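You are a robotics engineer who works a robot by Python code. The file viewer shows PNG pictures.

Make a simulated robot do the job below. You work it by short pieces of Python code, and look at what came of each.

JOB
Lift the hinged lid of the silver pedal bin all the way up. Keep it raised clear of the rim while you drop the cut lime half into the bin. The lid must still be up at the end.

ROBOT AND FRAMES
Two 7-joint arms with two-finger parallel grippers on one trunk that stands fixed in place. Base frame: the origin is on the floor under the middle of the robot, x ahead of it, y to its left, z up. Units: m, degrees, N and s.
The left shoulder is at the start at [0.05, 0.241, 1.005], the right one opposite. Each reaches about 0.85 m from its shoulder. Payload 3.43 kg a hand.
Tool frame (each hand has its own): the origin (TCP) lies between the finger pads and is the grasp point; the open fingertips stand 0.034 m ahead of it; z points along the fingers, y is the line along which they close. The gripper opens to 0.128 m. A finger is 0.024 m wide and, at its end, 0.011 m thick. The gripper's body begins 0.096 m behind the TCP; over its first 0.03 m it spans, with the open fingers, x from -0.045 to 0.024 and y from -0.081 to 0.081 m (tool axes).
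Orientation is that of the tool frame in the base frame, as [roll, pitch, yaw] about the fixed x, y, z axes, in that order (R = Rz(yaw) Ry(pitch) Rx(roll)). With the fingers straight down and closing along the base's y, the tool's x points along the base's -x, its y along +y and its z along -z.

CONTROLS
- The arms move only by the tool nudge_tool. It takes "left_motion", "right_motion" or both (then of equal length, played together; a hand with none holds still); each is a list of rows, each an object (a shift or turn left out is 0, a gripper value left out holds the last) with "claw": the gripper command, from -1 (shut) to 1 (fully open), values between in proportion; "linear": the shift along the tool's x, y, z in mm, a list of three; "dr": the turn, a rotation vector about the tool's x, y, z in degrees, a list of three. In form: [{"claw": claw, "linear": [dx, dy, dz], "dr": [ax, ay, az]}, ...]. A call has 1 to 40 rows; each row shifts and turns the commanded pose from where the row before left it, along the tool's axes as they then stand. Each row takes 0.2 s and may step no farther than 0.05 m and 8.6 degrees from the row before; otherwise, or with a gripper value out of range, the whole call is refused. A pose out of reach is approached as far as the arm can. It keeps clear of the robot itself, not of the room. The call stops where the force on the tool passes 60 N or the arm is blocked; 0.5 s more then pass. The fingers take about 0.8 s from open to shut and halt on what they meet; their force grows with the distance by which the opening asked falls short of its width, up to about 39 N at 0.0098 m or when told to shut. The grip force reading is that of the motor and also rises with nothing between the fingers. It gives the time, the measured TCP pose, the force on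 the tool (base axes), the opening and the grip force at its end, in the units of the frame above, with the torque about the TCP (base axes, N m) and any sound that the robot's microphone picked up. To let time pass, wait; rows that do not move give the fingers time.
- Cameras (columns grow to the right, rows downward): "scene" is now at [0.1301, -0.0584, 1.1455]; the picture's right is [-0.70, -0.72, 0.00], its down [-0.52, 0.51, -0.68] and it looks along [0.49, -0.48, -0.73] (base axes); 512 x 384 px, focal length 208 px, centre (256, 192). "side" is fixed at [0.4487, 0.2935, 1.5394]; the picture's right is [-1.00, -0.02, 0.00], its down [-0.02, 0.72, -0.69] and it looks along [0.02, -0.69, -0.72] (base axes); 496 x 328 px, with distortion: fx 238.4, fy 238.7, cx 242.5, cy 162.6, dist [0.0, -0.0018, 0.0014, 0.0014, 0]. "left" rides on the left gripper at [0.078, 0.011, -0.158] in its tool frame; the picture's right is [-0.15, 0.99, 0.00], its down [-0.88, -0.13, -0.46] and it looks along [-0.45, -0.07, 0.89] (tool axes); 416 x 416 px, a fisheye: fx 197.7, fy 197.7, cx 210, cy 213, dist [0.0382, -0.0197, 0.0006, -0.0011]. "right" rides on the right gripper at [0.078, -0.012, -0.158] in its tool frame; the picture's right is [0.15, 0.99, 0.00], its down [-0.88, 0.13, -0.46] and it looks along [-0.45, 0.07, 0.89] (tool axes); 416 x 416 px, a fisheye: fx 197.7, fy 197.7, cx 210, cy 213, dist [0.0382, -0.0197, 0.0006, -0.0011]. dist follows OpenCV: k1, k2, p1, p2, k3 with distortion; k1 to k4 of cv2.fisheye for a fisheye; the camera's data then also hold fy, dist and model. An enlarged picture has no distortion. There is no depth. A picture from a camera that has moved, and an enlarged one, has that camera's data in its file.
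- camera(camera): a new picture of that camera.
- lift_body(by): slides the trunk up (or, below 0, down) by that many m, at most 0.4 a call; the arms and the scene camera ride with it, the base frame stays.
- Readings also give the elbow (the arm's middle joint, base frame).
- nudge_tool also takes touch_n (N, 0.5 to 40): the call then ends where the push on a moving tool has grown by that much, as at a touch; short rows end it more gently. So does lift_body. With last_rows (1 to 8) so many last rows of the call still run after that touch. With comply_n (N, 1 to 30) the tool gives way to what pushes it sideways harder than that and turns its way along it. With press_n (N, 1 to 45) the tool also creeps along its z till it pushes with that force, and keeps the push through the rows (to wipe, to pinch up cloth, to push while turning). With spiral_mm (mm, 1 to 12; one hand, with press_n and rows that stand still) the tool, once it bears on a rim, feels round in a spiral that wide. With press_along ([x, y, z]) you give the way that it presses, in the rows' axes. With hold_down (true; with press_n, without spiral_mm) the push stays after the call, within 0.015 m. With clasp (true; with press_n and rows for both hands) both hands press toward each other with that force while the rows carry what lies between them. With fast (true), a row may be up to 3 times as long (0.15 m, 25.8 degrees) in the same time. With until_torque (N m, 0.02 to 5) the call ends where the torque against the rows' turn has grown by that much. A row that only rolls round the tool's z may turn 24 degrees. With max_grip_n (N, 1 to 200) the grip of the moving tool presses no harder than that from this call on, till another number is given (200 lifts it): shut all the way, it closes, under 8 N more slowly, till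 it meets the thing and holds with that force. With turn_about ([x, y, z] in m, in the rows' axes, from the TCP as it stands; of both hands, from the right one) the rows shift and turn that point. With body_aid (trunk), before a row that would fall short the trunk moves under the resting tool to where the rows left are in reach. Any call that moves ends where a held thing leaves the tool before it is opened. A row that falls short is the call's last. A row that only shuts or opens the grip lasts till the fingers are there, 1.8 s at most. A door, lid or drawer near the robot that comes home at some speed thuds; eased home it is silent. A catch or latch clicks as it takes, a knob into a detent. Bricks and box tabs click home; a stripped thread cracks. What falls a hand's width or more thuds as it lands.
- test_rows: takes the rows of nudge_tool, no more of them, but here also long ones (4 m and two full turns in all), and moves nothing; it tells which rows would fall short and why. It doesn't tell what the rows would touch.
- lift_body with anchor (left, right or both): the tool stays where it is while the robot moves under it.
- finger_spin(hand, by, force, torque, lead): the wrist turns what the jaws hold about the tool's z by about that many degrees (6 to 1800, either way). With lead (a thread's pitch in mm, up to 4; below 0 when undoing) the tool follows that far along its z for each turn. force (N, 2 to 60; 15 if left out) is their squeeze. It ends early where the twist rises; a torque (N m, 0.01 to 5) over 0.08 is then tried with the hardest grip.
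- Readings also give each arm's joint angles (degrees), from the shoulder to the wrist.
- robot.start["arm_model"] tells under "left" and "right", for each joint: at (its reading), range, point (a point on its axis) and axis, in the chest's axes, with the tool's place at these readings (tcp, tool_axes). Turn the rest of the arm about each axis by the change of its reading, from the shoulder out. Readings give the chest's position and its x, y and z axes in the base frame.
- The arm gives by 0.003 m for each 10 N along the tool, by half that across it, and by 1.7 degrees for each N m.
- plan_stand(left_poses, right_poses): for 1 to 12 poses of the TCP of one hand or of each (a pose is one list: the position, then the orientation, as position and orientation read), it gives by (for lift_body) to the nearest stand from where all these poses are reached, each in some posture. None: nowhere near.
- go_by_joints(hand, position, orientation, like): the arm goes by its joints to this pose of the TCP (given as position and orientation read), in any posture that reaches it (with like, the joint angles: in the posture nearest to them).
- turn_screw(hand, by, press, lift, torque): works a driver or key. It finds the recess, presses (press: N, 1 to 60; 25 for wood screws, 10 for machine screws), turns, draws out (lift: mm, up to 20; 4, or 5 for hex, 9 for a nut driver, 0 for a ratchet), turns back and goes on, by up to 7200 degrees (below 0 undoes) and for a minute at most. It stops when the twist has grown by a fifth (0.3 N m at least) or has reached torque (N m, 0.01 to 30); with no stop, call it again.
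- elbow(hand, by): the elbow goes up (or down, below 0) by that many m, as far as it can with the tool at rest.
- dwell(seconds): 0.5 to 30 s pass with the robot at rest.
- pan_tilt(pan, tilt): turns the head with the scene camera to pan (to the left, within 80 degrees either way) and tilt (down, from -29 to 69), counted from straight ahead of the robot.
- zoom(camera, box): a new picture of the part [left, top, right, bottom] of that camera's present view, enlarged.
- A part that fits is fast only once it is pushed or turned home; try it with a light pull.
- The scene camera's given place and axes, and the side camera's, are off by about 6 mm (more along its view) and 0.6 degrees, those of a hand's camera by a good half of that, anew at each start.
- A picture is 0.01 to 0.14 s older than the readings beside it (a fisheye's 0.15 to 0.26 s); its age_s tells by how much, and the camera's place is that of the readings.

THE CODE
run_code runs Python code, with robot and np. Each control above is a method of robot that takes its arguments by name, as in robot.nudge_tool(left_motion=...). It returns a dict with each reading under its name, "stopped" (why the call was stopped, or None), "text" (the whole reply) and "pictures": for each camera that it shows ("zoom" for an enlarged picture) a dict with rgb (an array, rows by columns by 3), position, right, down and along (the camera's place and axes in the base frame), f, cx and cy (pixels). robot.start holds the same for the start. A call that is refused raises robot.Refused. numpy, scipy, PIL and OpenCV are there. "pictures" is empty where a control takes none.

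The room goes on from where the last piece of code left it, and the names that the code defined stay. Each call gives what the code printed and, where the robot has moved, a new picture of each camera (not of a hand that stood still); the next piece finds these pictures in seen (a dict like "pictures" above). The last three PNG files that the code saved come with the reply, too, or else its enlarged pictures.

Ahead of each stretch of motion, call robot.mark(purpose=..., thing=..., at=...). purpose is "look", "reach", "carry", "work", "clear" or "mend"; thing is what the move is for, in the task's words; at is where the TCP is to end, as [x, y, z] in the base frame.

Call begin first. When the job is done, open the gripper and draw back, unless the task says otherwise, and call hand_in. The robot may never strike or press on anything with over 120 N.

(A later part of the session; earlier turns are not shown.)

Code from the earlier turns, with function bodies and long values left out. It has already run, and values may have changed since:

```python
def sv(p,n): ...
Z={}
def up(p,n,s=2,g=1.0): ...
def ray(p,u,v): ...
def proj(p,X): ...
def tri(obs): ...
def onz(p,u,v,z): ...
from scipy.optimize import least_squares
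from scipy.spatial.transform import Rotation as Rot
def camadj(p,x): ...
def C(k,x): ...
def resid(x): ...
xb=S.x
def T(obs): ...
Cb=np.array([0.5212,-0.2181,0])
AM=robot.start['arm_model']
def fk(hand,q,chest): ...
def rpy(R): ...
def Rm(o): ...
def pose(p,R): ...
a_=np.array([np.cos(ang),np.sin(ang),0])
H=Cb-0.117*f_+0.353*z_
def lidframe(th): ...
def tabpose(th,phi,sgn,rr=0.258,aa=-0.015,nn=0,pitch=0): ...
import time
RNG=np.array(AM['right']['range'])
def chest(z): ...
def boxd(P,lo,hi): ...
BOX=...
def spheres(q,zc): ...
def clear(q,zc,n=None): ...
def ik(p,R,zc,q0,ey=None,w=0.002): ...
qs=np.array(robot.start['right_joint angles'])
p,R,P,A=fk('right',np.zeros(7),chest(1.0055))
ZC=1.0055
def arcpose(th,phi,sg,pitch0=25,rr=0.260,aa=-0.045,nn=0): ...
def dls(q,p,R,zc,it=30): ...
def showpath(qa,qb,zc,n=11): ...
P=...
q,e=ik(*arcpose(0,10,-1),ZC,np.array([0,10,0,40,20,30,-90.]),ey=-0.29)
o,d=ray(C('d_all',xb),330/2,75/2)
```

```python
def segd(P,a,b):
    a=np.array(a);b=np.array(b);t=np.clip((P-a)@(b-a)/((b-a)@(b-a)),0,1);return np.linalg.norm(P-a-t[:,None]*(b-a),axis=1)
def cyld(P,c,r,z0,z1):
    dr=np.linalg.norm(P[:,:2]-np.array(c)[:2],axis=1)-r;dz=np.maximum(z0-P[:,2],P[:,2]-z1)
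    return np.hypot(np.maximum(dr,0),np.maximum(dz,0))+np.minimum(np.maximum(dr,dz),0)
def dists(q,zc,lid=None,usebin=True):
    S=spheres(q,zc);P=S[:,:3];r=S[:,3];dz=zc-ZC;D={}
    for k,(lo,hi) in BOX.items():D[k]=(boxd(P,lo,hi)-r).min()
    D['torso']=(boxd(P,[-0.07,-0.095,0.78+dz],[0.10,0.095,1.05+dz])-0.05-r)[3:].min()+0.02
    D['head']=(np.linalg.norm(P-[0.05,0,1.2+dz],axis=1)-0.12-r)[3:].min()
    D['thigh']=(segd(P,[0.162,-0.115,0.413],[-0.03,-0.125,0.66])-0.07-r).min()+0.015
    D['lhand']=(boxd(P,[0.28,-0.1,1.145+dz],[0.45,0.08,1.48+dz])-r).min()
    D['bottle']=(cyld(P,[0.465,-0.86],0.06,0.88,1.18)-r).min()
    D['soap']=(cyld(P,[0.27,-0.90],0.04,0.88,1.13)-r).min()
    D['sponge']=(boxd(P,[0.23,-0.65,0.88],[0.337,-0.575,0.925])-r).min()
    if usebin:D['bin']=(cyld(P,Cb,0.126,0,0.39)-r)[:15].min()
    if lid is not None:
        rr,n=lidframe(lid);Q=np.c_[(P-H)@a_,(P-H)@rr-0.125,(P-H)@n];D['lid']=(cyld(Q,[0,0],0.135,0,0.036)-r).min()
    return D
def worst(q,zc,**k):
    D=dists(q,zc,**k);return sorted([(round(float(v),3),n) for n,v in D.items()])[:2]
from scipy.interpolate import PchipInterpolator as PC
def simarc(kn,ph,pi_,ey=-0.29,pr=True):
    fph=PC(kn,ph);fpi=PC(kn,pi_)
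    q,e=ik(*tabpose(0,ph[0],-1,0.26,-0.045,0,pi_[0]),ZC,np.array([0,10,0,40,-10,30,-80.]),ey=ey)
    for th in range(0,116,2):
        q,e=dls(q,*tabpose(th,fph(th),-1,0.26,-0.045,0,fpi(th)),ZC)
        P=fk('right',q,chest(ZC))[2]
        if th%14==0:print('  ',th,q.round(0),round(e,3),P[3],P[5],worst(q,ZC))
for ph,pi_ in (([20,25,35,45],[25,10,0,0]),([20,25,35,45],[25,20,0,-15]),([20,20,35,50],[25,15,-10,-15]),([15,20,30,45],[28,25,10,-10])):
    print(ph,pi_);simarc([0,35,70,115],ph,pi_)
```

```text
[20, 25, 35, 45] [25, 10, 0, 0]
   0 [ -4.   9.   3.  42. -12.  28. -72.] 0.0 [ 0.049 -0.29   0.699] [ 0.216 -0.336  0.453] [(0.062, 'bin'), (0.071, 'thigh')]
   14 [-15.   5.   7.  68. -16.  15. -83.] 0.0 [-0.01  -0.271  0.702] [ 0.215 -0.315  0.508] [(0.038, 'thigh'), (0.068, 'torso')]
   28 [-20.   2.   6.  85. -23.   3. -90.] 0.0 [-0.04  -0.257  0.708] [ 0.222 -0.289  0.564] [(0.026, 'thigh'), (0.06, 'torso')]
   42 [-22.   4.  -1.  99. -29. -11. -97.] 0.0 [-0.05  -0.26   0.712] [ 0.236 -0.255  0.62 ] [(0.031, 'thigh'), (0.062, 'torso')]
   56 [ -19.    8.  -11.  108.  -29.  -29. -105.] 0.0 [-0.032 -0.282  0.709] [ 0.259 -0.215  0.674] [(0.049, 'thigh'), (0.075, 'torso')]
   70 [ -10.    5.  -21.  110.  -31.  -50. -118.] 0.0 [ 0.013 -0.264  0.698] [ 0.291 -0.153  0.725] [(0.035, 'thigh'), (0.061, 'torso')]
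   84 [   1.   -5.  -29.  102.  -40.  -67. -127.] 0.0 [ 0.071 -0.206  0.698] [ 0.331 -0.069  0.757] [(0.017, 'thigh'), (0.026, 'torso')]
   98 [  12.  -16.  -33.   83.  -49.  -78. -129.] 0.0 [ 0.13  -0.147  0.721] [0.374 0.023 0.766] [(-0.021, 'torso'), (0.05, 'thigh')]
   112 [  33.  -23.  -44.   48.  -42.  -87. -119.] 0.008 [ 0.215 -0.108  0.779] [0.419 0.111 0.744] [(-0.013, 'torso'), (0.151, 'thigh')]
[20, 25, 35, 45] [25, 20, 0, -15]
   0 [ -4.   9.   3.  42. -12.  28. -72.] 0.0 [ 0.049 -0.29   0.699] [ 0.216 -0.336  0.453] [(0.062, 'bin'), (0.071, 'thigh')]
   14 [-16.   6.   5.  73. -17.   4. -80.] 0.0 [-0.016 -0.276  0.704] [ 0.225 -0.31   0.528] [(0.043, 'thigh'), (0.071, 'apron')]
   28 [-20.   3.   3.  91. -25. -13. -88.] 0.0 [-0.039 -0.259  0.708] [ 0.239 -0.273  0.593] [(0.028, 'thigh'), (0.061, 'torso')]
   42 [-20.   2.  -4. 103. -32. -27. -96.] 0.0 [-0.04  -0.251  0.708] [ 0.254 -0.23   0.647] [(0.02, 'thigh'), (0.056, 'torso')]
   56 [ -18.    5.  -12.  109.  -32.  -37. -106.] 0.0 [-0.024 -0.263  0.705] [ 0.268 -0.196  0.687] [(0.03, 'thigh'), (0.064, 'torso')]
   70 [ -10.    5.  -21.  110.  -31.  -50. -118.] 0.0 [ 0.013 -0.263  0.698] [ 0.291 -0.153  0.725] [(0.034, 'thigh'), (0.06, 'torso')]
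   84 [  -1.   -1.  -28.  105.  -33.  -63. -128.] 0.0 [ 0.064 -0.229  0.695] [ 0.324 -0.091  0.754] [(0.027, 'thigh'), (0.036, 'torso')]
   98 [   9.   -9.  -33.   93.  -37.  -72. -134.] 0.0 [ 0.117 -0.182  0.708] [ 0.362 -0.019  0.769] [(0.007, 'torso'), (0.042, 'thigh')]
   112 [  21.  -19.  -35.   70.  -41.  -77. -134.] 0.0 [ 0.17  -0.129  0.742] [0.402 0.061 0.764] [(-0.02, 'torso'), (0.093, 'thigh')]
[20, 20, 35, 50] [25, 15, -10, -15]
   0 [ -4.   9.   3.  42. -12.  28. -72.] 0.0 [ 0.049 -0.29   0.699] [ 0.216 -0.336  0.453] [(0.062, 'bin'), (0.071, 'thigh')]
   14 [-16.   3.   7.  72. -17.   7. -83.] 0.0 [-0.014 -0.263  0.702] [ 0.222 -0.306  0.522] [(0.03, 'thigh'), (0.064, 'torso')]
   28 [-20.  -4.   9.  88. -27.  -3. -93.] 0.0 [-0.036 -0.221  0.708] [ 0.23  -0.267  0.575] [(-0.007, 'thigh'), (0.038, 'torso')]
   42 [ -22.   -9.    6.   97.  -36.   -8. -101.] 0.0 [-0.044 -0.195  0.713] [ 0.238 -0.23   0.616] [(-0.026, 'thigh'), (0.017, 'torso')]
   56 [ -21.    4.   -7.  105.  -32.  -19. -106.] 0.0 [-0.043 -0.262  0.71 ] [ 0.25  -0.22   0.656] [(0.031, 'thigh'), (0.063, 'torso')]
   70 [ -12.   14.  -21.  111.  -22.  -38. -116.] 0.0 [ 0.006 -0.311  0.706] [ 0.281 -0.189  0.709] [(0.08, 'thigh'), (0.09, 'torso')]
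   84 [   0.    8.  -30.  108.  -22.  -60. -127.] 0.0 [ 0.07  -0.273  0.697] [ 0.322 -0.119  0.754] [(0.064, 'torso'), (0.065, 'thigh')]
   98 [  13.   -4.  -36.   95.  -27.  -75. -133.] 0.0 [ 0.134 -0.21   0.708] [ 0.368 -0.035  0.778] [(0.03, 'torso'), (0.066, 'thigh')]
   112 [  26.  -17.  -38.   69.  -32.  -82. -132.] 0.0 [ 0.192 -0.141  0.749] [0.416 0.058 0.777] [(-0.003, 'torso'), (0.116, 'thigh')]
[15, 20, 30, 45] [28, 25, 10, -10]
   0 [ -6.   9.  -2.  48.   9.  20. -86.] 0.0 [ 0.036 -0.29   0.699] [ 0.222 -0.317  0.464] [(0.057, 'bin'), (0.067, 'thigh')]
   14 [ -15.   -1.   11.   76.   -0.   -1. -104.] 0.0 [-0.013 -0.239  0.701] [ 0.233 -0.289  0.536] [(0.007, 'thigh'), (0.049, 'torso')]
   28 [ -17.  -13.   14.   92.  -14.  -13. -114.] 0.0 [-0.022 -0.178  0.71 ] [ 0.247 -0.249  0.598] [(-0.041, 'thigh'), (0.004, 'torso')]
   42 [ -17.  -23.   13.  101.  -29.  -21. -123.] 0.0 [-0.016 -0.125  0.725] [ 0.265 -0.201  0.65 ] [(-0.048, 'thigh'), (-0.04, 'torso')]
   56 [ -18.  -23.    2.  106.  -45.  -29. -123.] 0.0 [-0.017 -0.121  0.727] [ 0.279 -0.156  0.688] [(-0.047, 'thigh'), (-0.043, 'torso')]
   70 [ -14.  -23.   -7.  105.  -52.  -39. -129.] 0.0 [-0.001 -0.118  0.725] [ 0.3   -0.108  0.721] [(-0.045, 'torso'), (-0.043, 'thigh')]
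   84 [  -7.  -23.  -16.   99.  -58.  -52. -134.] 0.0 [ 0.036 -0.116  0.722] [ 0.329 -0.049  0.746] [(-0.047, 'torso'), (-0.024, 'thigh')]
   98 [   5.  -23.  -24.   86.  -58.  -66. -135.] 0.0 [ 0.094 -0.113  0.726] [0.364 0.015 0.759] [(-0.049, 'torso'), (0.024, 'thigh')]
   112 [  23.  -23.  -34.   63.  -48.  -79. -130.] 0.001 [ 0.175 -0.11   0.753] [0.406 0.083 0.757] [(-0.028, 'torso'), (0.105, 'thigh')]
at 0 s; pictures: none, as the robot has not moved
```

```python
from scipy.optimize import minimize
p0,R0=tabpose(0,22,-1,0.26,-0.045,0,25)
ppre=p0-0.07*R0[:,2]
qpre,e=ik(ppre,R0,ZC,np.array([-15,10,0,60,-10,20,-80.]),ey=-0.30);print(qpre,e,ppre,worst(qpre,ZC))
def pathcost(Q,zc,lid=None,n=9,mg=0.05,verbose=False):
    c=0
    for qa,qb in zip(Q[:-1],Q[1:]):
        F=[fk('right',qa+(qb-qa)*s,chest(zc)) for s in np.linspace(0,1,n)]
        Pp=np.array([f[0] for f in F])
        c+=np.linalg.norm(np.diff(Pp,axis=0),axis=1).sum()
        c+=0.12*sum(Rot.from_matrix(F[i][1].T@F[i+1][1]).magnitude() for i in range(n-1))
        c+=0.03*np.linalg.norm(np.radians(qb-qa))
        c+=10*max(0,segd(Pp,Pp[0],Pp[-1]).max()-0.14)+10*max(0,min(Pp[0,2],Pp[-1,2])-0.025-Pp[:,2].min())
        for s in np.linspace(0,1,n)[1:]:
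            D=dists(qa+(qb-qa)*s,zc,lid=lid)
            c+=sum(300*max(0,(0.03 if k in('torso','thigh') else mg)-v)**2 for k,v in D.items())
    return c
def showp(Q,zc,lid=None,n=9):
    for qa,qb in zip(Q[:-1],Q[1:]):
        pa=fk('right',qa,chest(zc))[0];pb=fk('right',qb,chest(zc))[0];print(qb.round(1))
        for s in np.linspace(0,1,n):
            q=qa+(qb-qa)*s;p,R,P,A=fk('right',q,chest(zc))
            print('  %.2f'%s,'tcp',p,'z',R[:,2].round(2),'el',P[3],'wr',P[5],'dev %.2f'%segd(p[None],pa,pb)[0],worst(q,zc,lid=lid))
t0=time.time();res=[]
for v0 in ([70,30,-20,40,-60,30,-110],[50,40,0,90,-80,60,-110]):
    s=minimize(lambda v:pathcost([qs,v*30,qpre],ZC,mg=0.06),np.array(v0)/30.,method='L-BFGS-B',bounds=[((a+8)/30,(b-8)/30) for a,b in RNG],options={'maxiter':40,'eps':1e-4,'maxfun':500})
    print(s.fun,s.x*30,time.time()-t0);res.append((s.fun,s.x*30))
qv=min(res,key=lambda r:r[0])[1];showp([qs,qv,qpre],ZC)
```

```text
[-20.085  10.598   3.614  62.261 -15.01   23.895 -66.666] 1.0726813758819508e-05 [ 0.366 -0.338  0.383] [(0.068, 'thigh'), (0.079, 'apron')]
3.436108905012442 [ 133.015   34.178 -133.251   99.88   -16.985   21.071 -126.514] 4.924510478973389
3.386111781598146 [ 135.907   32.759 -137.946  110.836  -40.914   -4.896  -91.826] 10.24969482421875
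[ 135.9   32.8 -137.9  110.8  -40.9   -4.9  -91.8]
  0.00 tcp [ 0.293 -0.33   1.073] z [ 0. -0. -1.] el [ 0.062 -0.487  1.196] wr [ 0.292 -0.33   1.309] dev 0.00 [(0.135, 'lhand'), (0.141, 'top')]
  0.12 tcp [ 0.327 -0.35   1.048] z [ 0.19  0.33 -0.92] el [ 0.028 -0.523  1.136] wr [ 0.282 -0.429  1.266] dev 0.05 [(0.101, 'top'), (0.152, 'apron')]
  0.25 tcp [ 0.375 -0.343  1.026] z [ 0.34  0.59 -0.73] el [ 0.03  -0.545  1.07 ] wr [ 0.294 -0.483  1.198] dev 0.08 [(0.08, 'top'), (0.132, 'apron')]
  0.38 tcp [ 0.429 -0.299  1.015] z [ 0.41  0.77 -0.5 ] el [ 0.065 -0.552  1.016] wr [ 0.333 -0.48   1.132] dev 0.09 [(0.048, 'top'), (0.1, 'apron')]
  0.50 tcp [ 0.475 -0.223  1.015] z [ 0.4   0.86 -0.32] el [ 0.123 -0.543  0.991] wr [ 0.382 -0.426  1.089] dev 0.07 [(0.031, 'top'), (0.06, 'sponge')]
  0.62 tcp [ 0.501 -0.129  1.017] z [ 0.36  0.91 -0.23] el [ 0.186 -0.521  1.001] wr [ 0.417 -0.342  1.072] dev 0.03 [(0.039, 'top'), (0.043, 'sponge')]
  0.75 tcp [ 0.51  -0.044  1.006] z [ 0.34  0.91 -0.25] el [ 0.236 -0.487  1.044] wr [ 0.429 -0.258  1.065] dev 0.03 [(0.059, 'lhand'), (0.074, 'top')]
  0.88 tcp [0.521 0.001 0.983] z [ 0.41  0.85 -0.33] el [ 0.259 -0.446  1.112] wr [ 0.426 -0.201  1.06 ] dev 0.04 [(0.053, 'lhand'), (0.123, 'top')]
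  1.00 tcp [ 0.555 -0.016  0.971] z [ 0.57  0.73 -0.38] el [ 0.247 -0.398  1.188] wr [ 0.421 -0.189  1.061] dev 0.00 [(0.06, 'lhand'), (0.145, 'wall')]
[-20.1  10.6   3.6  62.3 -15.   23.9 -66.7]
  0.00 tcp [ 0.555 -0.016  0.971] z [ 0.57  0.73 -0.38] el [ 0.247 -0.398  1.188] wr [ 0.421 -0.189  1.061] dev 0.00 [(0.06, 'lhand'), (0.145, 'wall')]
  0.12 tcp [0.535 0.069 0.943] z [ 0.41  0.85 -0.33] el [ 0.303 -0.382  1.12 ] wr [ 0.439 -0.132  1.021] dev 0.09 [(0.073, 'lhand'), (0.144, 'top')]
  0.25 tcp [0.522 0.126 0.937] z [ 0.3   0.93 -0.2 ] el [ 0.333 -0.366  1.035] wr [ 0.451 -0.094  0.984] dev 0.15 [(0.09, 'lhand'), (0.098, 'top')]
  0.38 tcp [0.535 0.144 0.935] z [ 0.29  0.96 -0.03] el [ 0.334 -0.352  0.944] wr [ 0.466 -0.082  0.942] dev 0.17 [(0.046, 'top'), (0.086, 'apron')]
  0.50 tcp [0.575 0.117 0.91 ] z [0.39 0.91 0.12] el [ 0.304 -0.339  0.855] wr [ 0.481 -0.098  0.881] dev 0.15 [(0.049, 'top'), (0.064, 'apron')]
  0.62 tcp [0.619 0.046 0.833] z [0.59 0.79 0.18] el [ 0.246 -0.328  0.78 ] wr [ 0.48 -0.14  0.79] dev 0.15 [(0.064, 'wall'), (0.075, 'apron')]
  0.75 tcp [ 0.626 -0.063  0.697] z [0.8  0.59 0.09] el [ 0.164 -0.318  0.727] wr [ 0.436 -0.202  0.675] dev 0.17 [(0.075, 'wall'), (0.085, 'apron')]
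  0.88 tcp [ 0.549 -0.197  0.528] z [ 0.94  0.33 -0.13] el [ 0.066 -0.309  0.703] wr [ 0.328 -0.274  0.559] dev 0.13 [(0.059, 'bin'), (0.091, 'torso')]
  1.00 tcp [ 0.366 -0.338  0.383] z [ 0.91  0.03 -0.42] el [-0.036 -0.3    0.713] wr [ 0.152 -0.345  0.482] dev 0.00 [(0.068, 'thigh'), (0.079, 'apron')]
at 0 s; pictures: none, as the robot has not moved
```

```python
m_=AM['right'];PT=np.array(m_['point']);AX=np.array(m_['axis']);AX/=np.linalg.norm(AX,axis=1)[:,None];AT=np.array(m_['at'])
def fkv(Q,zc):
    N=len(Q);R=np.tile(np.eye(3),(N,1,1));t=np.zeros((N,3));P=[]
    for i in range(7):
        P.append(R@PT[i]+t+chest(zc))
        Ri=Rot.from_rotvec(AX[i]*np.radians(Q[:,i]-AT[i])[:,None]).as_matrix()
        t=np.einsum('nij,nj->ni',R,PT[i]-Ri@PT[i])+t;R=R@Ri
    return R@np.array(m_['tcp'])+t+chest(zc),R@np.array(m_['tool_axes']).T,np.stack(P,1)
def distv(Q,zc,lid=None,w=0.128):
    p,R,J=fkv(Q,zc);N=len(Q);h=w/2+0.005
    su=np.linspace(0,1,6);sf=np.linspace(0.2,1,5)
    loc=np.array([(0,0,-0.18),(-0.01,0.05,-0.125),(-0.01,-0.05,-0.125),(0.07,0,-0.158),(0,h,-0.06),(0,-h,-0.06),(0,h,0.02),(0,-h,0.02),(-0.05,0,-0.15)])
    P=np.concatenate([J[:,1,None]+(J[:,3]-J[:,1])[:,None]*su[:,None],J[:,3,None]+(J[:,5]-J[:,3])[:,None]*sf[:,None],p[:,None]+np.einsum('nij,kj->nki',R,loc)],1)
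    r=np.r_[0.075-0.015*su,[0.055]*5,0.055,0.045,0.045,0.03,0.025,0.025,0.018,0.018,0.04];K=len(r);F=P.reshape(-1,3);dz=zc-ZC;D={}
    g=lambda d,a=0,b=None:(d.reshape(N,K)-r)[:,a:b].min(1)
    for k,(lo,hi) in BOX.items():D[k]=g(boxd(F,lo,hi))
    D['torso']=g(boxd(F,[-0.07,-0.095,0.78+dz],[0.10,0.095,1.05+dz])-0.05,3)+0.02
    D['head']=g(np.linalg.norm(F-[0.05,0,1.2+dz],axis=1)-0.12,3)
    D['thigh']=g(segd(F,[0.162,-0.115,0.413],[-0.03,-0.125,0.66])-0.07)+0.015
    D['lhand']=g(boxd(F,[0.28,-0.1,1.145+dz],[0.45,0.08,1.48+dz]))
    D['bottle']=g(cyld(F,[0.465,-0.86],0.06,0.88,1.18));D['soap']=g(cyld(F,[0.27,-0.90],0.04,0.88,1.13))
    D['sponge']=g(boxd(F,[0.23,-0.65,0.88],[0.337,-0.575,0.925]));D['bin']=g(cyld(F,Cb,0.126,0,0.39))+0.02
    if lid is not None:
        rr,n=lidframe(lid);D['lid']=g(cyld(np.c_[(F-H)@a_,(F-H)@rr-0.125,(F-H)@n],[0,0],0.135,0,0.036))+0.02
    return p,R,J,D
def pcost(Qs,zc,lid=None,n=17,mg=0.06,w=0.128,dev=0.16):
    s=np.linspace(0,1,n)[:,None];Q=np.concatenate([a+(b-a)*s for a,b in zip(Qs[:-1],Qs[1:])])
    p,R,J,D=distv(Q,zc,lid,w)
    c=np.linalg.norm(np.diff(p,axis=0),axis=1).sum()+0.12*np.linalg.norm(np.diff(R,axis=0),axis=(1,2)).sum()/1.414+0.04*np.linalg.norm(np.radians(np.diff(Q,axis=0)),axis=1).sum()
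    for i in range(len(Qs)-1):
        Pp=p[i*n:(i+1)*n];c+=300*max(0,segd(Pp,Pp[0],Pp[-1]+1e-9).max()-dev)**2+300*max(0,min(Pp[0,2],Pp[-1,2])-0.02-Pp[:,2].min())**2
    for k,v in D.items():c+=200*(np.maximum(0,(0.03 if k in('torso','thigh') else mg)-v)**2).sum()
    return c
def showv(Qs,zc,lid=None,n=9,w=0.128):
    for a,b in zip(Qs[:-1],Qs[1:]):
        p,R,J,D=distv(a+(b-a)*np.linspace(0,1,n)[:,None],zc,lid,w);print(b.round(1));dv=segd(p,p[0],p[-1])
        for i in range(n):print('  tcp',p[i],'z',R[i,:,2].round(2),'el',J[i,3],'wr',J[i,5],'dev %.2f'%dv[i],sorted([(round(float(v[i]),3),k) for k,v in D.items()])[:2])
rng=np.random.default_rng(0)
def optvia(qa,qb,zc,nv=1,ns=1500,top=4,**kw):
    lo=np.tile(RNG[:,0]+8,nv);hi=np.tile(RNG[:,1]-8,nv)
    f=lambda v:pcost([qa,*(v.reshape(nv,7)*30),qb],zc,**kw)
    base=np.concatenate([qa+(qb-qa)*(i+1)/(nv+1) for i in range(nv)])
    X=np.clip(base+np.tile(rng.normal(size=(ns,7))*45,nv),lo,hi)/30;c=np.array([f(x) for x in X]);out=[]
    for i in c.argsort()[:top]:
        s=minimize(f,X[i],method='L-BFGS-B',bounds=list(zip(lo/30,hi/30)),options={'maxiter':60,'eps':1e-5});out.append((s.fun,s.x.reshape(nv,7)*30))
    out.sort(key=lambda o:o[0]);print([(round(o[0],2),o[1].round(0).tolist()) for o in out]);return list(out[0][1])
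t0=time.time()
V1=optvia(qs,qpre,ZC,1,top=6);showv([qs,*V1,qpre],ZC);print(time.time()-t0)
V2=optvia(qs,qpre,ZC,2,top=3);showv([qs,*V2,qpre],ZC,n=7);print(time.time()-t0)
```

```text
[(np.float64(4.42), [[137.0, 36.0, -139.0, 93.0, 20.0, 31.0, -90.0]]), (np.float64(4.95), [[132.0, 34.0, -123.0, 77.0, -19.0, 35.0, 14.0]]), (np.float64(26.29), [[-58.0, -13.0, 9.0, 136.0, -32.0, 13.0, -89.0]]), (np.float64(26.29), [[-58.0, -13.0, 9.0, 136.0, -32.0, 13.0, -89.0]]), (np.float64(26.66), [[-58.0, -8.0, 2.0, 136.0, -9.0, 9.0, -129.0]]), (np.float64(27.93), [[23.0, -11.0, -8.0, 136.0, -17.0, -37.0, -81.0]])]
[ 137.3   35.8 -139.    92.5   19.8   31.1  -89.6]
  tcp [ 0.293 -0.33   1.073] z [ 0. -0. -1.] el [ 0.062 -0.487  1.196] wr [ 0.292 -0.33   1.309] dev 0.00 [(0.135, 'lhand'), (0.141, 'top')]
  tcp [ 0.302 -0.339  1.06 ] z [ 0.09  0.42 -0.9 ] el [ 0.027 -0.522  1.137] wr [ 0.282 -0.438  1.273] dev 0.02 [(0.108, 'top'), (0.16, 'apron')]
  tcp [ 0.329 -0.328  1.057] z [ 0.15  0.75 -0.64] el [ 0.027 -0.544  1.073] wr [ 0.293 -0.506  1.207] dev 0.03 [(0.082, 'top'), (0.134, 'apron')]
  tcp [ 0.369 -0.297  1.065] z [ 0.14  0.94 -0.31] el [ 0.06  -0.552  1.02 ] wr [ 0.335 -0.519  1.139] dev 0.03 [(0.05, 'top'), (0.102, 'apron')]
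  tcp [ 0.412 -0.244  1.079] z [ 0.08  0.99 -0.06] el [ 0.116 -0.545  0.994] wr [ 0.392 -0.479  1.092] dev 0.03 [(0.033, 'top'), (0.06, 'sponge')]
  tcp [ 0.45  -0.17   1.089] z [0.03 1.   0.06] el [ 0.177 -0.525  1.003] wr [ 0.443 -0.406  1.075] dev 0.04 [(0.041, 'top'), (0.047, 'sponge')]
  tcp [ 0.48  -0.092  1.082] z [0.03 1.   0.02] el [ 0.226 -0.495  1.045] wr [ 0.474 -0.328  1.078] dev 0.05 [(0.068, 'lhand'), (0.074, 'top')]
  tcp [ 0.515 -0.041  1.055] z [ 0.13  0.98 -0.15] el [ 0.249 -0.456  1.111] wr [ 0.485 -0.272  1.091] dev 0.05 [(0.061, 'lhand'), (0.12, 'top')]
  tcp [ 0.57  -0.054  1.033] z [ 0.36  0.86 -0.37] el [ 0.237 -0.412  1.186] wr [ 0.486 -0.256  1.12 ] dev 0.00 [(0.053, 'lhand'), (0.095, 'wall')]
[-20.1  10.6   3.6  62.3 -15.   23.9 -66.7]
  tcp [ 0.57  -0.054  1.033] z [ 0.36  0.86 -0.37] el [ 0.237 -0.412  1.186] wr [ 0.486 -0.256  1.12 ] dev 0.00 [(0.053, 'lhand'), (0.095, 'wall')]
  tcp [0.556 0.029 0.993] z [ 0.2   0.94 -0.28] el [ 0.294 -0.394  1.122] wr [ 0.509 -0.193  1.059] dev 0.09 [(0.061, 'lhand'), (0.11, 'wall')]
  tcp [0.544 0.085 0.972] z [ 0.11  0.99 -0.1 ] el [ 0.327 -0.377  1.04 ] wr [ 0.518 -0.148  0.997] dev 0.15 [(0.096, 'top'), (0.099, 'lhand')]
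  tcp [0.554 0.104 0.957] z [0.14 0.98 0.1 ] el [ 0.331 -0.361  0.949] wr [ 0.52  -0.128  0.933] dev 0.18 [(0.039, 'top'), (0.082, 'apron')]
  tcp [0.587 0.081 0.921] z [0.3  0.92 0.27] el [ 0.303 -0.347  0.86 ] wr [ 0.517 -0.135  0.858] dev 0.17 [(0.041, 'top'), (0.057, 'apron')]
  tcp [0.624 0.017 0.839] z [0.54 0.78 0.32] el [ 0.246 -0.334  0.783] wr [ 0.496 -0.167  0.764] dev 0.17 [(0.062, 'wall'), (0.069, 'apron')]
  tcp [ 0.625 -0.083  0.701] z [0.8  0.57 0.2 ] el [ 0.165 -0.322  0.728] wr [ 0.437 -0.218  0.654] dev 0.18 [(0.076, 'wall'), (0.081, 'apron')]
  tcp [ 0.547 -0.207  0.532] z [ 0.95  0.31 -0.08] el [ 0.067 -0.311  0.703] wr [ 0.324 -0.281  0.55 ] dev 0.14 [(0.073, 'bin'), (0.092, 'apron')]
  tcp [ 0.366 -0.338  0.383] z [ 0.91  0.03 -0.42] el [-0.036 -0.3    0.713] wr [ 0.152 -0.345  0.482] dev 0.00 [(0.06, 'bin'), (0.068, 'thigh')]
8.439301252365112
[(np.float64(2.91), [[112.0, 77.0, -51.0, 102.0, -48.0, 104.0, -98.0], [78.0, 18.0, -9.0, 74.0, -94.0, 107.0, -90.0]]), (np.float64(3.02), [[125.0, 66.0, -47.0, 99.0, -19.0, 107.0, -116.0], [38.0, -15.0, 27.0, 79.0, -26.0, 107.0, -99.0]]), (np.float64(3.17), [[121.0, 67.0, -64.0, 72.0, -37.0, 107.0, -147.0], [43.0, -15.0, 44.0, 42.0, -63.0, 107.0, -164.0]])]
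[111.8  77.1 -50.6 101.6 -48.2 103.7 -97.7]
  tcp [ 0.293 -0.33   1.073] z [ 0. -0. -1.] el [ 0.062 -0.487  1.196] wr [ 0.292 -0.33   1.309] dev 0.00 [(0.135, 'lhand'), (0.141, 'top')]
  tcp [ 0.281 -0.37   1.083] z [ 0.14  0.16 -0.98] el [ 0.017 -0.513  1.153] wr [ 0.248 -0.406  1.314] dev 0.04 [(0.122, 'top'), (0.172, 'sponge')]
  tcp [ 0.278 -0.392  1.082] z [ 0.26  0.31 -0.91] el [ 0.001 -0.533  1.101] wr [ 0.218 -0.466  1.298] dev 0.06 [(0.1, 'top'), (0.151, 'apron')]
  tcp [ 0.287 -0.394  1.08 ] z [ 0.33  0.45 -0.83] el [ 0.012 -0.546  1.055] wr [ 0.21  -0.501  1.276] dev 0.06 [(0.071, 'top'), (0.123, 'apron')]
  tcp [ 0.305 -0.377  1.088] z [ 0.35  0.56 -0.75] el [ 0.045 -0.552  1.026] wr [ 0.223 -0.509  1.265] dev 0.05 [(0.054, 'top'), (0.106, 'apron')]
  tcp [ 0.322 -0.345  1.107] z [ 0.34  0.62 -0.71] el [ 0.087 -0.55   1.024] wr [ 0.242 -0.49   1.275] dev 0.03 [(0.053, 'top'), (0.105, 'apron')]
  tcp [ 0.332 -0.305  1.135] z [ 0.33  0.61 -0.72] el [ 0.124 -0.541  1.049] wr [ 0.253 -0.449  1.304] dev 0.00 [(0.068, 'top'), (0.107, 'sponge')]
[ 77.8  17.6  -9.4  74.  -94.3 107.  -90.2]
  tcp [ 0.332 -0.305  1.135] z [ 0.33  0.61 -0.72] el [ 0.124 -0.541  1.049] wr [ 0.253 -0.449  1.304] dev 0.00 [(0.068, 'top'), (0.107, 'sponge')]
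  tcp [ 0.373 -0.282  1.149] z [ 0.35  0.61 -0.71] el [ 0.174 -0.522  1.057] wr [ 0.291 -0.426  1.316] dev 0.02 [(0.075, 'top'), (0.092, 'sponge')]
  tcp [ 0.413 -0.254  1.157] z [ 0.35  0.64 -0.69] el [ 0.222 -0.496  1.054] wr [ 0.331 -0.405  1.319] dev 0.04 [(0.079, 'top'), (0.083, 'lhand')]
  tcp [ 0.452 -0.223  1.157] z [ 0.33  0.69 -0.65] el [ 0.265 -0.463  1.041] wr [ 0.374 -0.385  1.31 ] dev 0.04 [(0.061, 'lhand'), (0.074, 'top')]
  tcp [ 0.488 -0.19   1.148] z [ 0.29  0.74 -0.6 ] el [ 0.301 -0.424  1.02 ] wr [ 0.42  -0.365  1.29 ] dev 0.04 [(0.063, 'top'), (0.065, 'lhand')]
  tcp [ 0.521 -0.156  1.127] z [ 0.23  0.8  -0.55] el [ 0.328 -0.38   0.993] wr [ 0.466 -0.344  1.258] dev 0.03 [(0.055, 'top'), (0.09, 'lhand')]
  tcp [ 0.549 -0.118  1.094] z [ 0.16  0.85 -0.5 ] el [ 0.344 -0.332  0.962] wr [ 0.511 -0.319  1.212] dev 0.00 [(0.071, 'top'), (0.096, 'lhand')]
[-20.1  10.6   3.6  62.3 -15.   23.9 -66.7]
  tcp [ 0.549 -0.118  1.094] z [ 0.16  0.85 -0.5 ] el [ 0.344 -0.332  0.962] wr [ 0.511 -0.319  1.212] dev 0.00 [(0.071, 'top'), (0.096, 'lhand')]
  tcp [ 0.567 -0.093  1.028] z [ 0.04  0.98 -0.17] el [ 0.321 -0.327  0.881] wr [ 0.556 -0.325  1.068] dev 0.05 [(0.061, 'top'), (0.079, 'apron')]
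  tcp [ 0.589 -0.1    0.958] z [0.13 0.98 0.18] el [ 0.277 -0.322  0.809] wr [ 0.557 -0.33   0.916] dev 0.09 [(0.064, 'top'), (0.08, 'wall')]
  tcp [ 0.609 -0.139  0.859] z [0.41 0.83 0.38] el [ 0.213 -0.316  0.752] wr [ 0.512 -0.335  0.769] dev 0.12 [(0.057, 'wall'), (0.073, 'apron')]
  tcp [ 0.601 -0.202  0.717] z [0.74 0.58 0.33] el [ 0.135 -0.311  0.715] wr [ 0.425 -0.339  0.639] dev 0.15 [(0.069, 'apron'), (0.08, 'wall')]
  tcp [ 0.527 -0.274  0.546] z [0.96 0.29 0.02] el [ 0.05  -0.306  0.701] wr [ 0.301 -0.342  0.541] dev 0.12 [(0.049, 'apron'), (0.079, 'bin')]
  tcp [ 0.366 -0.338  0.383] z [ 0.91  0.03 -0.42] el [-0.036 -0.3    0.713] wr [ 0.152 -0.345  0.482] dev 0.00 [(0.06, 'bin'), (0.068, 'thigh')]
16.469987154006958
at 0 s; pictures: none, as the robot has not moved
```

```python
sp=robot.start['pictures']['scene'];J=fk('right',qs,chest(ZC))[2]
def rayseg(o,d,a,b):
    ts=np.linspace(0.05,1.5,2000);P=o+ts[:,None]*d;dd=segd(P,a,b);i=dd.argmin();return round(dd[i],3),round((P[i]-a)@(b-a)/((b-a)@(b-a)),2)
for u in ((160,382),(230,313),(300,247),(340,214),(390,190),(440,184),(510,198)):print(u,rayseg(*ray(sp,*u),J[1],J[3]))
JL=fk('left',robot.start['left_joint angles'],chest(ZC))[2]
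for u in ((700,400),(830,280),(900,370),(800,540),(620,340),(740,170)):print('Lfore',u,rayseg(*ray(C('d_all',xb),u[0]/2,u[1]/2),JL[3],JL[5]))
for u in ((460,130),(560,25),(640,10),(685,70),(453,290),(610,330),(418,400)):print('Lwrist',u,rayseg(*ray(C('d_all',xb),u[0]/2,u[1]/2),JL[5],JL[5]-[0,0,0.236]))
for u in ((50,0),(85,130),(130,230),(180,265),(520,10),(440,110)):print('Rup',u,rayseg(*ray(C('r_knee',xb),u[0]/2,u[1]/2),J[1],J[3]))
```

```text
(160, 382) (np.float64(0.233), np.float64(-0.36))
(230, 313) (np.float64(0.206), np.float64(-0.4))
(300, 247) (np.float64(0.152), np.float64(-0.27))
(340, 214) (np.float64(0.12), np.float64(-0.13))
(390, 190) (np.float64(0.089), np.float64(0.01))
(440, 184) (np.float64(0.06), np.float64(0.09))
(510, 198) (np.float64(0.019), np.float64(0.12))
Lfore (700, 400) (np.float64(0.022), np.float64(0.66))
Lfore (830, 280) (np.float64(0.031), np.float64(0.68))
Lfore (900, 370) (np.float64(0.03), np.float64(0.56))
Lfore (800, 540) (np.float64(0.024), np.float64(0.46))
Lfore (620, 340) (np.float64(0.031), np.float64(0.77))
Lfore (740, 170) (np.float64(0.031), np.float64(0.84))
Lwrist (460, 130) (np.float64(0.04), np.float64(0.01))
Lwrist (560, 25) (np.float64(0.033), np.float64(-0.13))
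Lwrist (640, 10) (np.float64(0.04), np.float64(-0.15))
Lwrist (685, 70) (np.float64(0.038), np.float64(-0.09))
Lwrist (453, 290) (np.float64(0.037), np.float64(0.29))
Lwrist (610, 330) (np.float64(0.029), np.float64(0.33))
Lwrist (418, 400) (np.float64(0.048), np.float64(0.53))
Rup (50, 0) (np.float64(0.035), np.float64(0.37))
Rup (85, 130) (np.float64(0.042), np.float64(0.3))
Rup (130, 230) (np.float64(0.047), np.float64(0.22))
Rup (180, 265) (np.float64(0.043), np.float64(0.13))
Rup (520, 10) (np.float64(0.034), np.float64(-0.02))
Rup (440, 110) (np.float64(0.022), np.float64(-0.02))
at 0 s; pictures: none, as the robot has not moved
```

```python
RAD=np.r_[np.linspace(0.055,0.052,6),[0.042]*4,0.05,0.045,0.042,0.042,0.03,0.025,0.025,0.018,0.018,0.03]
def distv(Q,zc,lid=None,w=0.128):
    p,R,J=fkv(Q,zc);N=len(Q);h=w/2+0.005
    su=np.linspace(0,1,6);sf=np.linspace(0.2,1,5)
    loc=np.array([(0,0,-0.18),(-0.01,0.05,-0.125),(-0.01,-0.05,-0.125),(0.07,0,-0.158),(0,h,-0.06),(0,-h,-0.06),(0,h,0.02),(0,-h,0.02),(-0.035,0,-0.125)])
    P=np.concatenate([J[:,1,None]+(J[:,3]-J[:,1])[:,None]*su[:,None],J[:,3,None]+(J[:,5]-J[:,3])[:,None]*sf[:,None],p[:,None]+np.einsum('nij,kj->nki',R,loc)],1)
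    r=RAD;K=len(r);F=P.reshape(-1,3);dz=zc-ZC;D={}
    g=lambda d,a=0,b=None:(d.reshape(N,K)-r)[:,a:b].min(1)
    for k,(lo,hi) in BOX.items():D[k]=g(boxd(F,lo,hi))
    D['torso']=g(boxd(F,[-0.07,-0.095,0.78+dz],[0.10,0.095,1.05+dz])-0.05,3)+0.01
    D['head']=g(np.linalg.norm(F-[0.05,0,1.2+dz],axis=1)-0.12,3)
    D['thigh']=g(segd(F,[0.162,-0.115,0.413],[-0.03,-0.125,0.66])-0.07)+0.005
    D['lhand']=g(boxd(F,[0.28,-0.1,1.145+dz],[0.45,0.08,1.48+dz]))
    D['bottle']=g(cyld(F,[0.465,-0.86],0.06,0.88,1.18));D['soap']=g(cyld(F,[0.27,-0.90],0.04,0.88,1.13))
    D['sponge']=g(boxd(F,[0.23,-0.65,0.88],[0.337,-0.575,0.925]));D['bin']=g(cyld(F,Cb,0.126,0,0.39))+0.02
    if lid is not None:
        rr,n=lidframe(lid);D['lid']=g(cyld(np.c_[(F-H)@a_,(F-H)@rr-0.125,(F-H)@n],[0,0],0.135,0,0.036))+0.02
    return p,R,J,D
V1=optvia(qs,qpre,ZC,1,top=8,dev=0.175,mg=0.055);showv([qs,*V1,qpre],ZC,n=7)
V2=optvia(qs,qpre,ZC,2,top=6,mg=0.065);showv([qs,*V2,qpre],ZC,n=7)
```

```text
[(np.float64(3.4), [[137.0, 36.0, -136.0, 102.0, -19.0, 38.0, -118.0]]), (np.float64(3.42), [[139.0, 36.0, -139.0, 93.0, 1.0, 40.0, -62.0]]), (np.float64(3.44), [[139.0, 36.0, -139.0, 97.0, -5.0, 39.0, -37.0]]), (np.float64(4.12), [[114.0, 33.0, -54.0, 74.0, -85.0, 106.0, -97.0]]), (np.float64(4.12), [[114.0, 33.0, -54.0, 74.0, -85.0, 106.0, -97.0]]), (np.float64(4.12), [[114.0, 33.0, -54.0, 74.0, -85.0, 106.0, -97.0]]), (np.float64(19.76), [[-58.0, -12.0, 8.0, 133.0, -25.0, 25.0, -104.0]]), (np.float64(19.86), [[46.0, -10.0, -51.0, 97.0, 66.0, 107.0, -161.0]])]
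[ 137.2   36.2 -136.2  102.4  -19.3   38.  -118.4]
  tcp [ 0.293 -0.33   1.073] z [ 0. -0. -1.] el [ 0.062 -0.487  1.196] wr [ 0.292 -0.33   1.309] dev 0.00 [(0.136, 'lhand'), (0.143, 'top')]
  tcp [ 0.313 -0.354  1.042] z [ 0.13  0.44 -0.89] el [ 0.023 -0.531  1.116] wr [ 0.281 -0.458  1.252] dev 0.04 [(0.085, 'top'), (0.136, 'apron')]
  tcp [ 0.358 -0.324  1.016] z [ 0.19  0.76 -0.62] el [ 0.046 -0.551  1.036] wr [ 0.314 -0.503  1.163] dev 0.06 [(0.072, 'top'), (0.124, 'apron')]
  tcp [ 0.405 -0.24   1.009] z [ 0.1   0.92 -0.39] el [ 0.115 -0.545  0.995] wr [ 0.382 -0.456  1.1  ] dev 0.04 [(0.043, 'top'), (0.078, 'sponge')]
  tcp [ 0.43  -0.13   1.004] z [-0.03  0.94 -0.33] el [ 0.194 -0.517  1.014] wr [ 0.436 -0.352  1.083] dev 0.03 [(0.06, 'sponge'), (0.06, 'top')]
  tcp [ 0.443 -0.05   0.972] z [-0.04  0.87 -0.49] el [ 0.243 -0.471  1.087] wr [ 0.453 -0.255  1.087] dev 0.05 [(0.052, 'lhand'), (0.116, 'top')]
  tcp [ 0.49  -0.061  0.933] z [ 0.16  0.68 -0.72] el [ 0.236 -0.414  1.185] wr [ 0.452 -0.221  1.103] dev 0.00 [(0.054, 'lhand'), (0.168, 'top')]
[-20.1  10.6   3.6  62.3 -15.   23.9 -66.7]
  tcp [ 0.49  -0.061  0.933] z [ 0.16  0.68 -0.72] el [ 0.236 -0.414  1.185] wr [ 0.452 -0.221  1.103] dev 0.00 [(0.054, 'lhand'), (0.168, 'top')]
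  tcp [0.472 0.053 0.917] z [-0.02  0.86 -0.51] el [ 0.308 -0.39   1.096] wr [ 0.478 -0.15   1.037] dev 0.12 [(0.073, 'lhand'), (0.145, 'top')]
  tcp [0.477 0.118 0.93 ] z [-0.07  0.99 -0.16] el [ 0.333 -0.368  0.98 ] wr [ 0.494 -0.114  0.967] dev 0.18 [(0.061, 'top'), (0.096, 'lhand')]
  tcp [0.535 0.105 0.921] z [0.13 0.97 0.19] el [ 0.303 -0.348  0.86 ] wr [ 0.503 -0.124  0.877] dev 0.17 [(0.048, 'top'), (0.063, 'apron')]
  tcp [0.606 0.009 0.816] z [0.54 0.79 0.3 ] el [ 0.222 -0.33   0.762] wr [ 0.48  -0.177  0.745] dev 0.17 [(0.07, 'wall'), (0.081, 'apron')]
  tcp [ 0.582 -0.152  0.603] z [0.89 0.45 0.05] el [ 0.101 -0.315  0.708] wr [ 0.372 -0.258  0.59 ] dev 0.17 [(0.096, 'apron'), (0.097, 'torso')]
  tcp [ 0.366 -0.338  0.383] z [ 0.91  0.03 -0.42] el [-0.036 -0.3    0.713] wr [ 0.152 -0.345  0.482] dev 0.00 [(0.06, 'bin'), (0.066, 'thigh')]
[(np.float64(3.04), [[109.0, 72.0, -56.0, 100.0, -53.0, 97.0, -96.0], [77.0, 19.0, -13.0, 76.0, -97.0, 107.0, -88.0]]), (np.float64(3.04), [[109.0, 72.0, -59.0, 97.0, -52.0, 94.0, -110.0], [78.0, 19.0, -14.0, 75.0, -99.0, 107.0, -101.0]]), (np.float64(3.15), [[119.0, 60.0, -52.0, 95.0, -7.0, 107.0, -128.0], [36.0, -15.0, 23.0, 80.0, -20.0, 107.0, -97.0]]), (np.float64(3.15), [[118.0, 59.0, -42.0, 95.0, -16.0, 107.0, -115.0], [36.0, -15.0, 23.0, 80.0, -21.0, 107.0, -101.0]]), (np.float64(3.16), [[119.0, 61.0, -63.0, 96.0, -1.0, 107.0, -148.0], [35.0, -15.0, 23.0, 80.0, -16.0, 107.0, -88.0]]), (np.float64(4.0), [[114.0, 55.0, -35.0, 76.0, -38.0, 27.0, -86.0], [35.0, -15.0, 16.0, 124.0, 11.0, -38.0, -164.0]])]
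[109.4  71.7 -55.7  99.7 -52.9  96.8 -96.1]
  tcp [ 0.293 -0.33   1.073] z [ 0. -0. -1.] el [ 0.062 -0.487  1.196] wr [ 0.292 -0.33   1.309] dev 0.00 [(0.136, 'lhand'), (0.143, 'top')]
  tcp [ 0.289 -0.372  1.078] z [ 0.15  0.17 -0.97] el [ 0.02  -0.516  1.149] wr [ 0.254 -0.413  1.308] dev 0.04 [(0.127, 'top'), (0.167, 'sponge')]
  tcp [ 0.295 -0.395  1.072] z [ 0.27  0.34 -0.9 ] el [ 0.008 -0.537  1.094] wr [ 0.232 -0.475  1.285] dev 0.07 [(0.107, 'top'), (0.146, 'sponge')]
  tcp [ 0.315 -0.394  1.067] z [ 0.33  0.49 -0.81] el [ 0.026 -0.549  1.046] wr [ 0.236 -0.509  1.257] dev 0.07 [(0.079, 'top'), (0.131, 'apron')]
  tcp [ 0.343 -0.37   1.072] z [ 0.35  0.59 -0.73] el [ 0.065 -0.552  1.02 ] wr [ 0.261 -0.509  1.244] dev 0.06 [(0.063, 'top'), (0.115, 'apron')]
  tcp [ 0.37  -0.327  1.091] z [ 0.33  0.64 -0.69] el [ 0.113 -0.546  1.022] wr [ 0.291 -0.479  1.255] dev 0.04 [(0.065, 'top'), (0.103, 'sponge')]
  tcp [ 0.387 -0.277  1.12 ] z [ 0.33  0.63 -0.71] el [ 0.153 -0.531  1.054] wr [ 0.309 -0.424  1.287] dev 0.00 [(0.085, 'top'), (0.104, 'sponge')]
[ 77.2  18.5 -12.7  75.9 -96.9 107.  -88.5]
  tcp [ 0.387 -0.277  1.12 ] z [ 0.33  0.63 -0.71] el [ 0.153 -0.531  1.054] wr [ 0.309 -0.424  1.287] dev 0.00 [(0.085, 'top'), (0.104, 'sponge')]
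  tcp [ 0.42  -0.254  1.129] z [ 0.34  0.61 -0.71] el [ 0.197 -0.511  1.056] wr [ 0.339 -0.399  1.297] dev 0.02 [(0.084, 'lhand'), (0.09, 'top')]
  tcp [ 0.451 -0.229  1.133] z [ 0.34  0.63 -0.7 ] el [ 0.239 -0.485  1.05 ] wr [ 0.37  -0.377  1.298] dev 0.03 [(0.067, 'lhand'), (0.089, 'top')]
  tcp [ 0.48  -0.202  1.131] z [ 0.33  0.66 -0.68] el [ 0.275 -0.453  1.035] wr [ 0.402 -0.357  1.29 ] dev 0.04 [(0.065, 'lhand'), (0.082, 'top')]
  tcp [ 0.508 -0.174  1.121] z [ 0.3   0.7  -0.64] el [ 0.306 -0.418  1.014] wr [ 0.437 -0.34   1.273] dev 0.03 [(0.066, 'top'), (0.081, 'lhand')]
  tcp [ 0.533 -0.146  1.103] z [ 0.25  0.75 -0.61] el [ 0.329 -0.378  0.988] wr [ 0.473 -0.324  1.246] dev 0.02 [(0.06, 'top'), (0.095, 'lhand')]
  tcp [ 0.554 -0.117  1.073] z [ 0.19  0.8  -0.57] el [ 0.342 -0.336  0.959] wr [ 0.509 -0.306  1.208] dev 0.00 [(0.075, 'top'), (0.082, 'lhand')]
[-20.1  10.6   3.6  62.3 -15.   23.9 -66.7]
  tcp [ 0.554 -0.117  1.073] z [ 0.19  0.8  -0.57] el [ 0.342 -0.336  0.959] wr [ 0.509 -0.306  1.208] dev 0.00 [(0.075, 'top'), (0.082, 'lhand')]
  tcp [ 0.566 -0.086  1.008] z [ 0.05  0.97 -0.25] el [ 0.32  -0.33   0.879] wr [ 0.554 -0.314  1.067] dev 0.06 [(0.066, 'top'), (0.084, 'apron')]
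  tcp [ 0.584 -0.089  0.943] z [0.12 0.99 0.11] el [ 0.275 -0.324  0.807] wr [ 0.555 -0.322  0.916] dev 0.09 [(0.077, 'top'), (0.085, 'wall')]
  tcp [ 0.603 -0.128  0.851] z [0.39 0.85 0.35] el [ 0.211 -0.318  0.751] wr [ 0.511 -0.329  0.77 ] dev 0.12 [(0.062, 'wall'), (0.084, 'apron')]
  tcp [ 0.597 -0.193  0.715] z [0.73 0.6  0.32] el [ 0.134 -0.312  0.715] wr [ 0.424 -0.335  0.64 ] dev 0.14 [(0.078, 'apron'), (0.083, 'wall')]
  tcp [ 0.526 -0.269  0.546] z [0.95 0.3  0.02] el [ 0.05  -0.306  0.702] wr [ 0.301 -0.341  0.541] dev 0.11 [(0.052, 'apron'), (0.082, 'bin')]
  tcp [ 0.366 -0.338  0.383] z [ 0.91  0.03 -0.42] el [-0.036 -0.3    0.713] wr [ 0.152 -0.345  0.482] dev 0.00 [(0.06, 'bin'), (0.066, 'thigh')]
at 0 s; pictures: none, as the robot has not moved
```

```python
last=robot.start
def st(r=None):
    r=r or last
    print('t',r['time'],'stop',r['stopped'],'p',r['right_position'],'o',r['right_orientation'],'F',r['right_contact_force'],'T',r['right_ft_torque'],'w',r['right_grip_width'],r['right_grasp_force'],'q',r['right_joint angles'],'el',r['right_elbow'],'chest',r['chest position'])
def goq(q,zc=None):
    global last
    p,R,_,_=fk('right',q,chest(zc or ZC))
    last=robot.go_by_joints(hand='right',position=[float(v) for v in p],orientation=[float(v) for v in rpy(R)],like=[float(v) for v in q]);st()
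    return np.abs(np.array(last['right_joint angles'])-q).max()
robot.mark(purpose='reach',thing='lid of the silver pedal bin',at=[float(v) for v in p0])
for q in [*V2,qpre]:
    e=goq(q);print('err',e)
    if e>6 or last['stopped'] or abs(last['chest position'][2]-ZC)>0.015:break
print(last['text'])
```

```text
t 1.5 stop None p [0.3862, -0.2762, 1.121] o [135.3, -5.7, 146.4] F [-0.1, 0.0, -0.5] T [-0.01, 0.0, -0.01] w 0.1281 0.1 q [12.6, 129.0, 10.0, 99.4, -13.5, 73.3, -131.0] el [0.0266, -0.4812, 1.2014] chest [0.0, -0.0007, 1.0057]
err 96.82027619376152
time: 1.5
left_position: [0.3712, -0.0107, 1.1821]
left_orientation: [-179.9, 0.1, -179.9]
left_contact_force: [0.0, 0.2, 0.0]
left_ft_torque: [0.02, 0.02, 0.0]
left_grip_width: 0.1277
left_grasp_force: 0.1
left_joint angles: [153.3, -7.0, -119.0, 43.7, -22.0, 115.1, -130.4]
left_elbow: [0.1976, 0.1862, 1.2746]
right_position: [0.3862, -0.2762, 1.121]
right_orientation: [135.3, -5.7, 146.4]
right_contact_force: [-0.1, 0.0, -0.5]
right_ft_torque: [-0.01, 0.0, -0.01]
right_grip_width: 0.1281
right_grasp_force: 0.1
right_joint angles: [12.6, 129.0, 10.0, 99.4, -13.5, 73.3, -131.0]
right_elbow: [0.0266, -0.4812, 1.2014]
trunk travel left (down, up): [-0.176, 0.225]
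chest position: [0.0, -0.0007, 1.0057]
chest axes: [[1.0, 0.0, -0.0001], [0.0, 1.0, 0.0], [0.0001, 0.0, 1.0]]
head pan, tilt: [-44.2, 46.8]
at 1 s; pictures: scene, right, side
```

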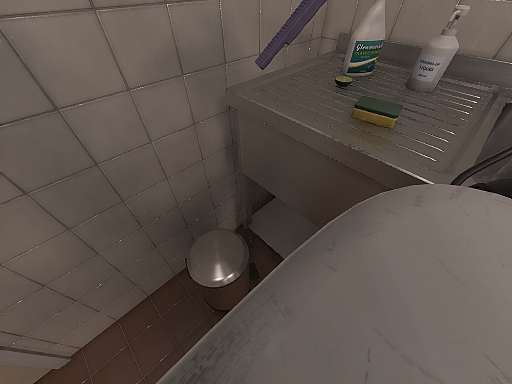

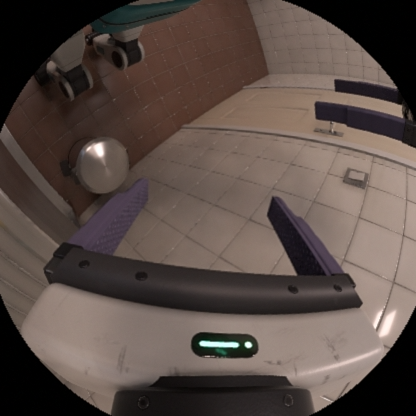

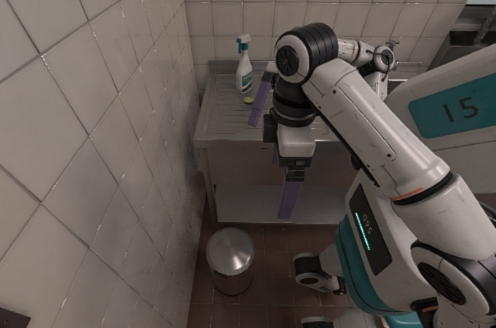

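```python
qn=np.array(last['right_joint angles']);pn,Rn,_,_=fk('right',qn,chest(ZC));print(pn)
print('direct',dls(qs,pn,Rn,ZC))
from scipy.spatial.transform import Slerp
def line(pa,Ra,pb,Rb,n):
    sl=Slerp([0,1],Rot.from_matrix([Ra,Rb]));return [(pa+(pb-pa)*s,sl(s).as_matrix()) for s in np.linspace(0,1,n+1)[1:]]
q=qs.copy();ps,Rs,_,_=fk('right',qs,chest(ZC))
for p,R in line(ps,Rs,pn,Rn,20):q,e=dls(q,p,R,ZC)
print('line',q)
def swivel(q,zc,step,n):
    p,R,_,_=fk('right',q,chest(zc));out=[];prev=None
    for i in range(n):
        pp,RR,P,A=fk('right',q,chest(zc));J=np.r_[np.cross(A,pp-P).T,A.T*0.3];v=np.linalg.svd(J)[2][-1]
        if prev is None:
            dzv=fk('right',q+v,chest(zc))[2][3]-P[3];v=v*np.sign(dzv[0])
        else:v=v*np.sign(v@prev)
        prev=v;q,e=dls(q+v*step,p,R,zc);out.append(q)
    return np.array(out)
Q=swivel(qn,ZC,5,70)[::4];p,R,J,D=distv(Q,ZC)
for i in range(len(Q)):print(Q[i].round(0),J[i,3],sorted([(round(float(v[i]),3),k) for k,v in D.items()])[:2])
```

```text
[ 0.387 -0.277  1.122]
direct (array([   2.255,  114.802,   32.3  ,   99.397,  -29.983,   79.127, -116.05 ]), np.float64(1.2395513423062785e-06))
line [   1.231  114.153   33.914   99.396  -30.767   79.531 -115.349]
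[  12.  127.   13.   99.  -16.   74. -129.] [ 0.03  -0.488  1.195] [(0.109, 'lhand'), (0.157, 'top')]
[   7.  119.   24.   99.  -25.   77. -120.] [ 0.049 -0.51   1.163] [(0.109, 'lhand'), (0.141, 'top')]
[  -1.  113.   38.   99.  -33.   81. -114.] [ 0.069 -0.523  1.136] [(0.109, 'lhand'), (0.13, 'top')]
[ -12.  109.   53.   99.  -38.   84. -109.] [ 0.086 -0.53   1.116] [(0.109, 'lhand'), (0.121, 'top')]
[ -24.  107.   68.   99.  -41.   86. -106.] [ 0.101 -0.533  1.101] [(0.109, 'lhand'), (0.112, 'top')]
[ -36.  106.   82.   99.  -45.   89. -103.] [ 0.114 -0.535  1.088] [(0.105, 'top'), (0.109, 'lhand')]
[ -49.  106.   97.   99.  -47.   91. -101.] [ 0.126 -0.535  1.076] [(0.098, 'top'), (0.109, 'lhand')]
[-61. 107. 112.  99. -50.  94. -98.] [ 0.14  -0.533  1.064] [(0.091, 'top'), (0.109, 'lhand')]
[-66. 108. 119.  99. -52.  96. -97.] [ 0.147 -0.532  1.059] [(0.088, 'top'), (0.109, 'lhand')]
[-66. 108. 119.  99. -52.  96. -97.] [ 0.147 -0.532  1.059] [(0.088, 'top'), (0.109, 'lhand')]
[-66. 108. 119.  99. -52.  96. -97.] [ 0.147 -0.532  1.059] [(0.088, 'top'), (0.109, 'lhand')]
[-66. 108. 119.  99. -52.  96. -97.] [ 0.147 -0.532  1.059] [(0.088, 'top'), (0.109, 'lhand')]
[-66. 108. 119.  99. -52.  96. -97.] [ 0.147 -0.532  1.059] [(0.088, 'top'), (0.109, 'lhand')]
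[-66. 108. 119.  99. -52.  96. -97.] [ 0.147 -0.532  1.059] [(0.088, 'top'), (0.109, 'lhand')]
[-66. 108. 119.  99. -52.  96. -97.] [ 0.147 -0.532  1.059] [(0.088, 'top'), (0.109, 'lhand')]
[-66. 108. 119.  99. -52.  96. -97.] [ 0.147 -0.532  1.059] [(0.088, 'top'), (0.109, 'lhand')]
[-66. 108. 119.  99. -52.  96. -97.] [ 0.147 -0.532  1.059] [(0.088, 'top'), (0.109, 'lhand')]
[-66. 108. 119.  99. -52.  96. -97.] [ 0.147 -0.532  1.059] [(0.088, 'top'), (0.109, 'lhand')]
at 1 s; pictures: none, as the robot has not moved
```

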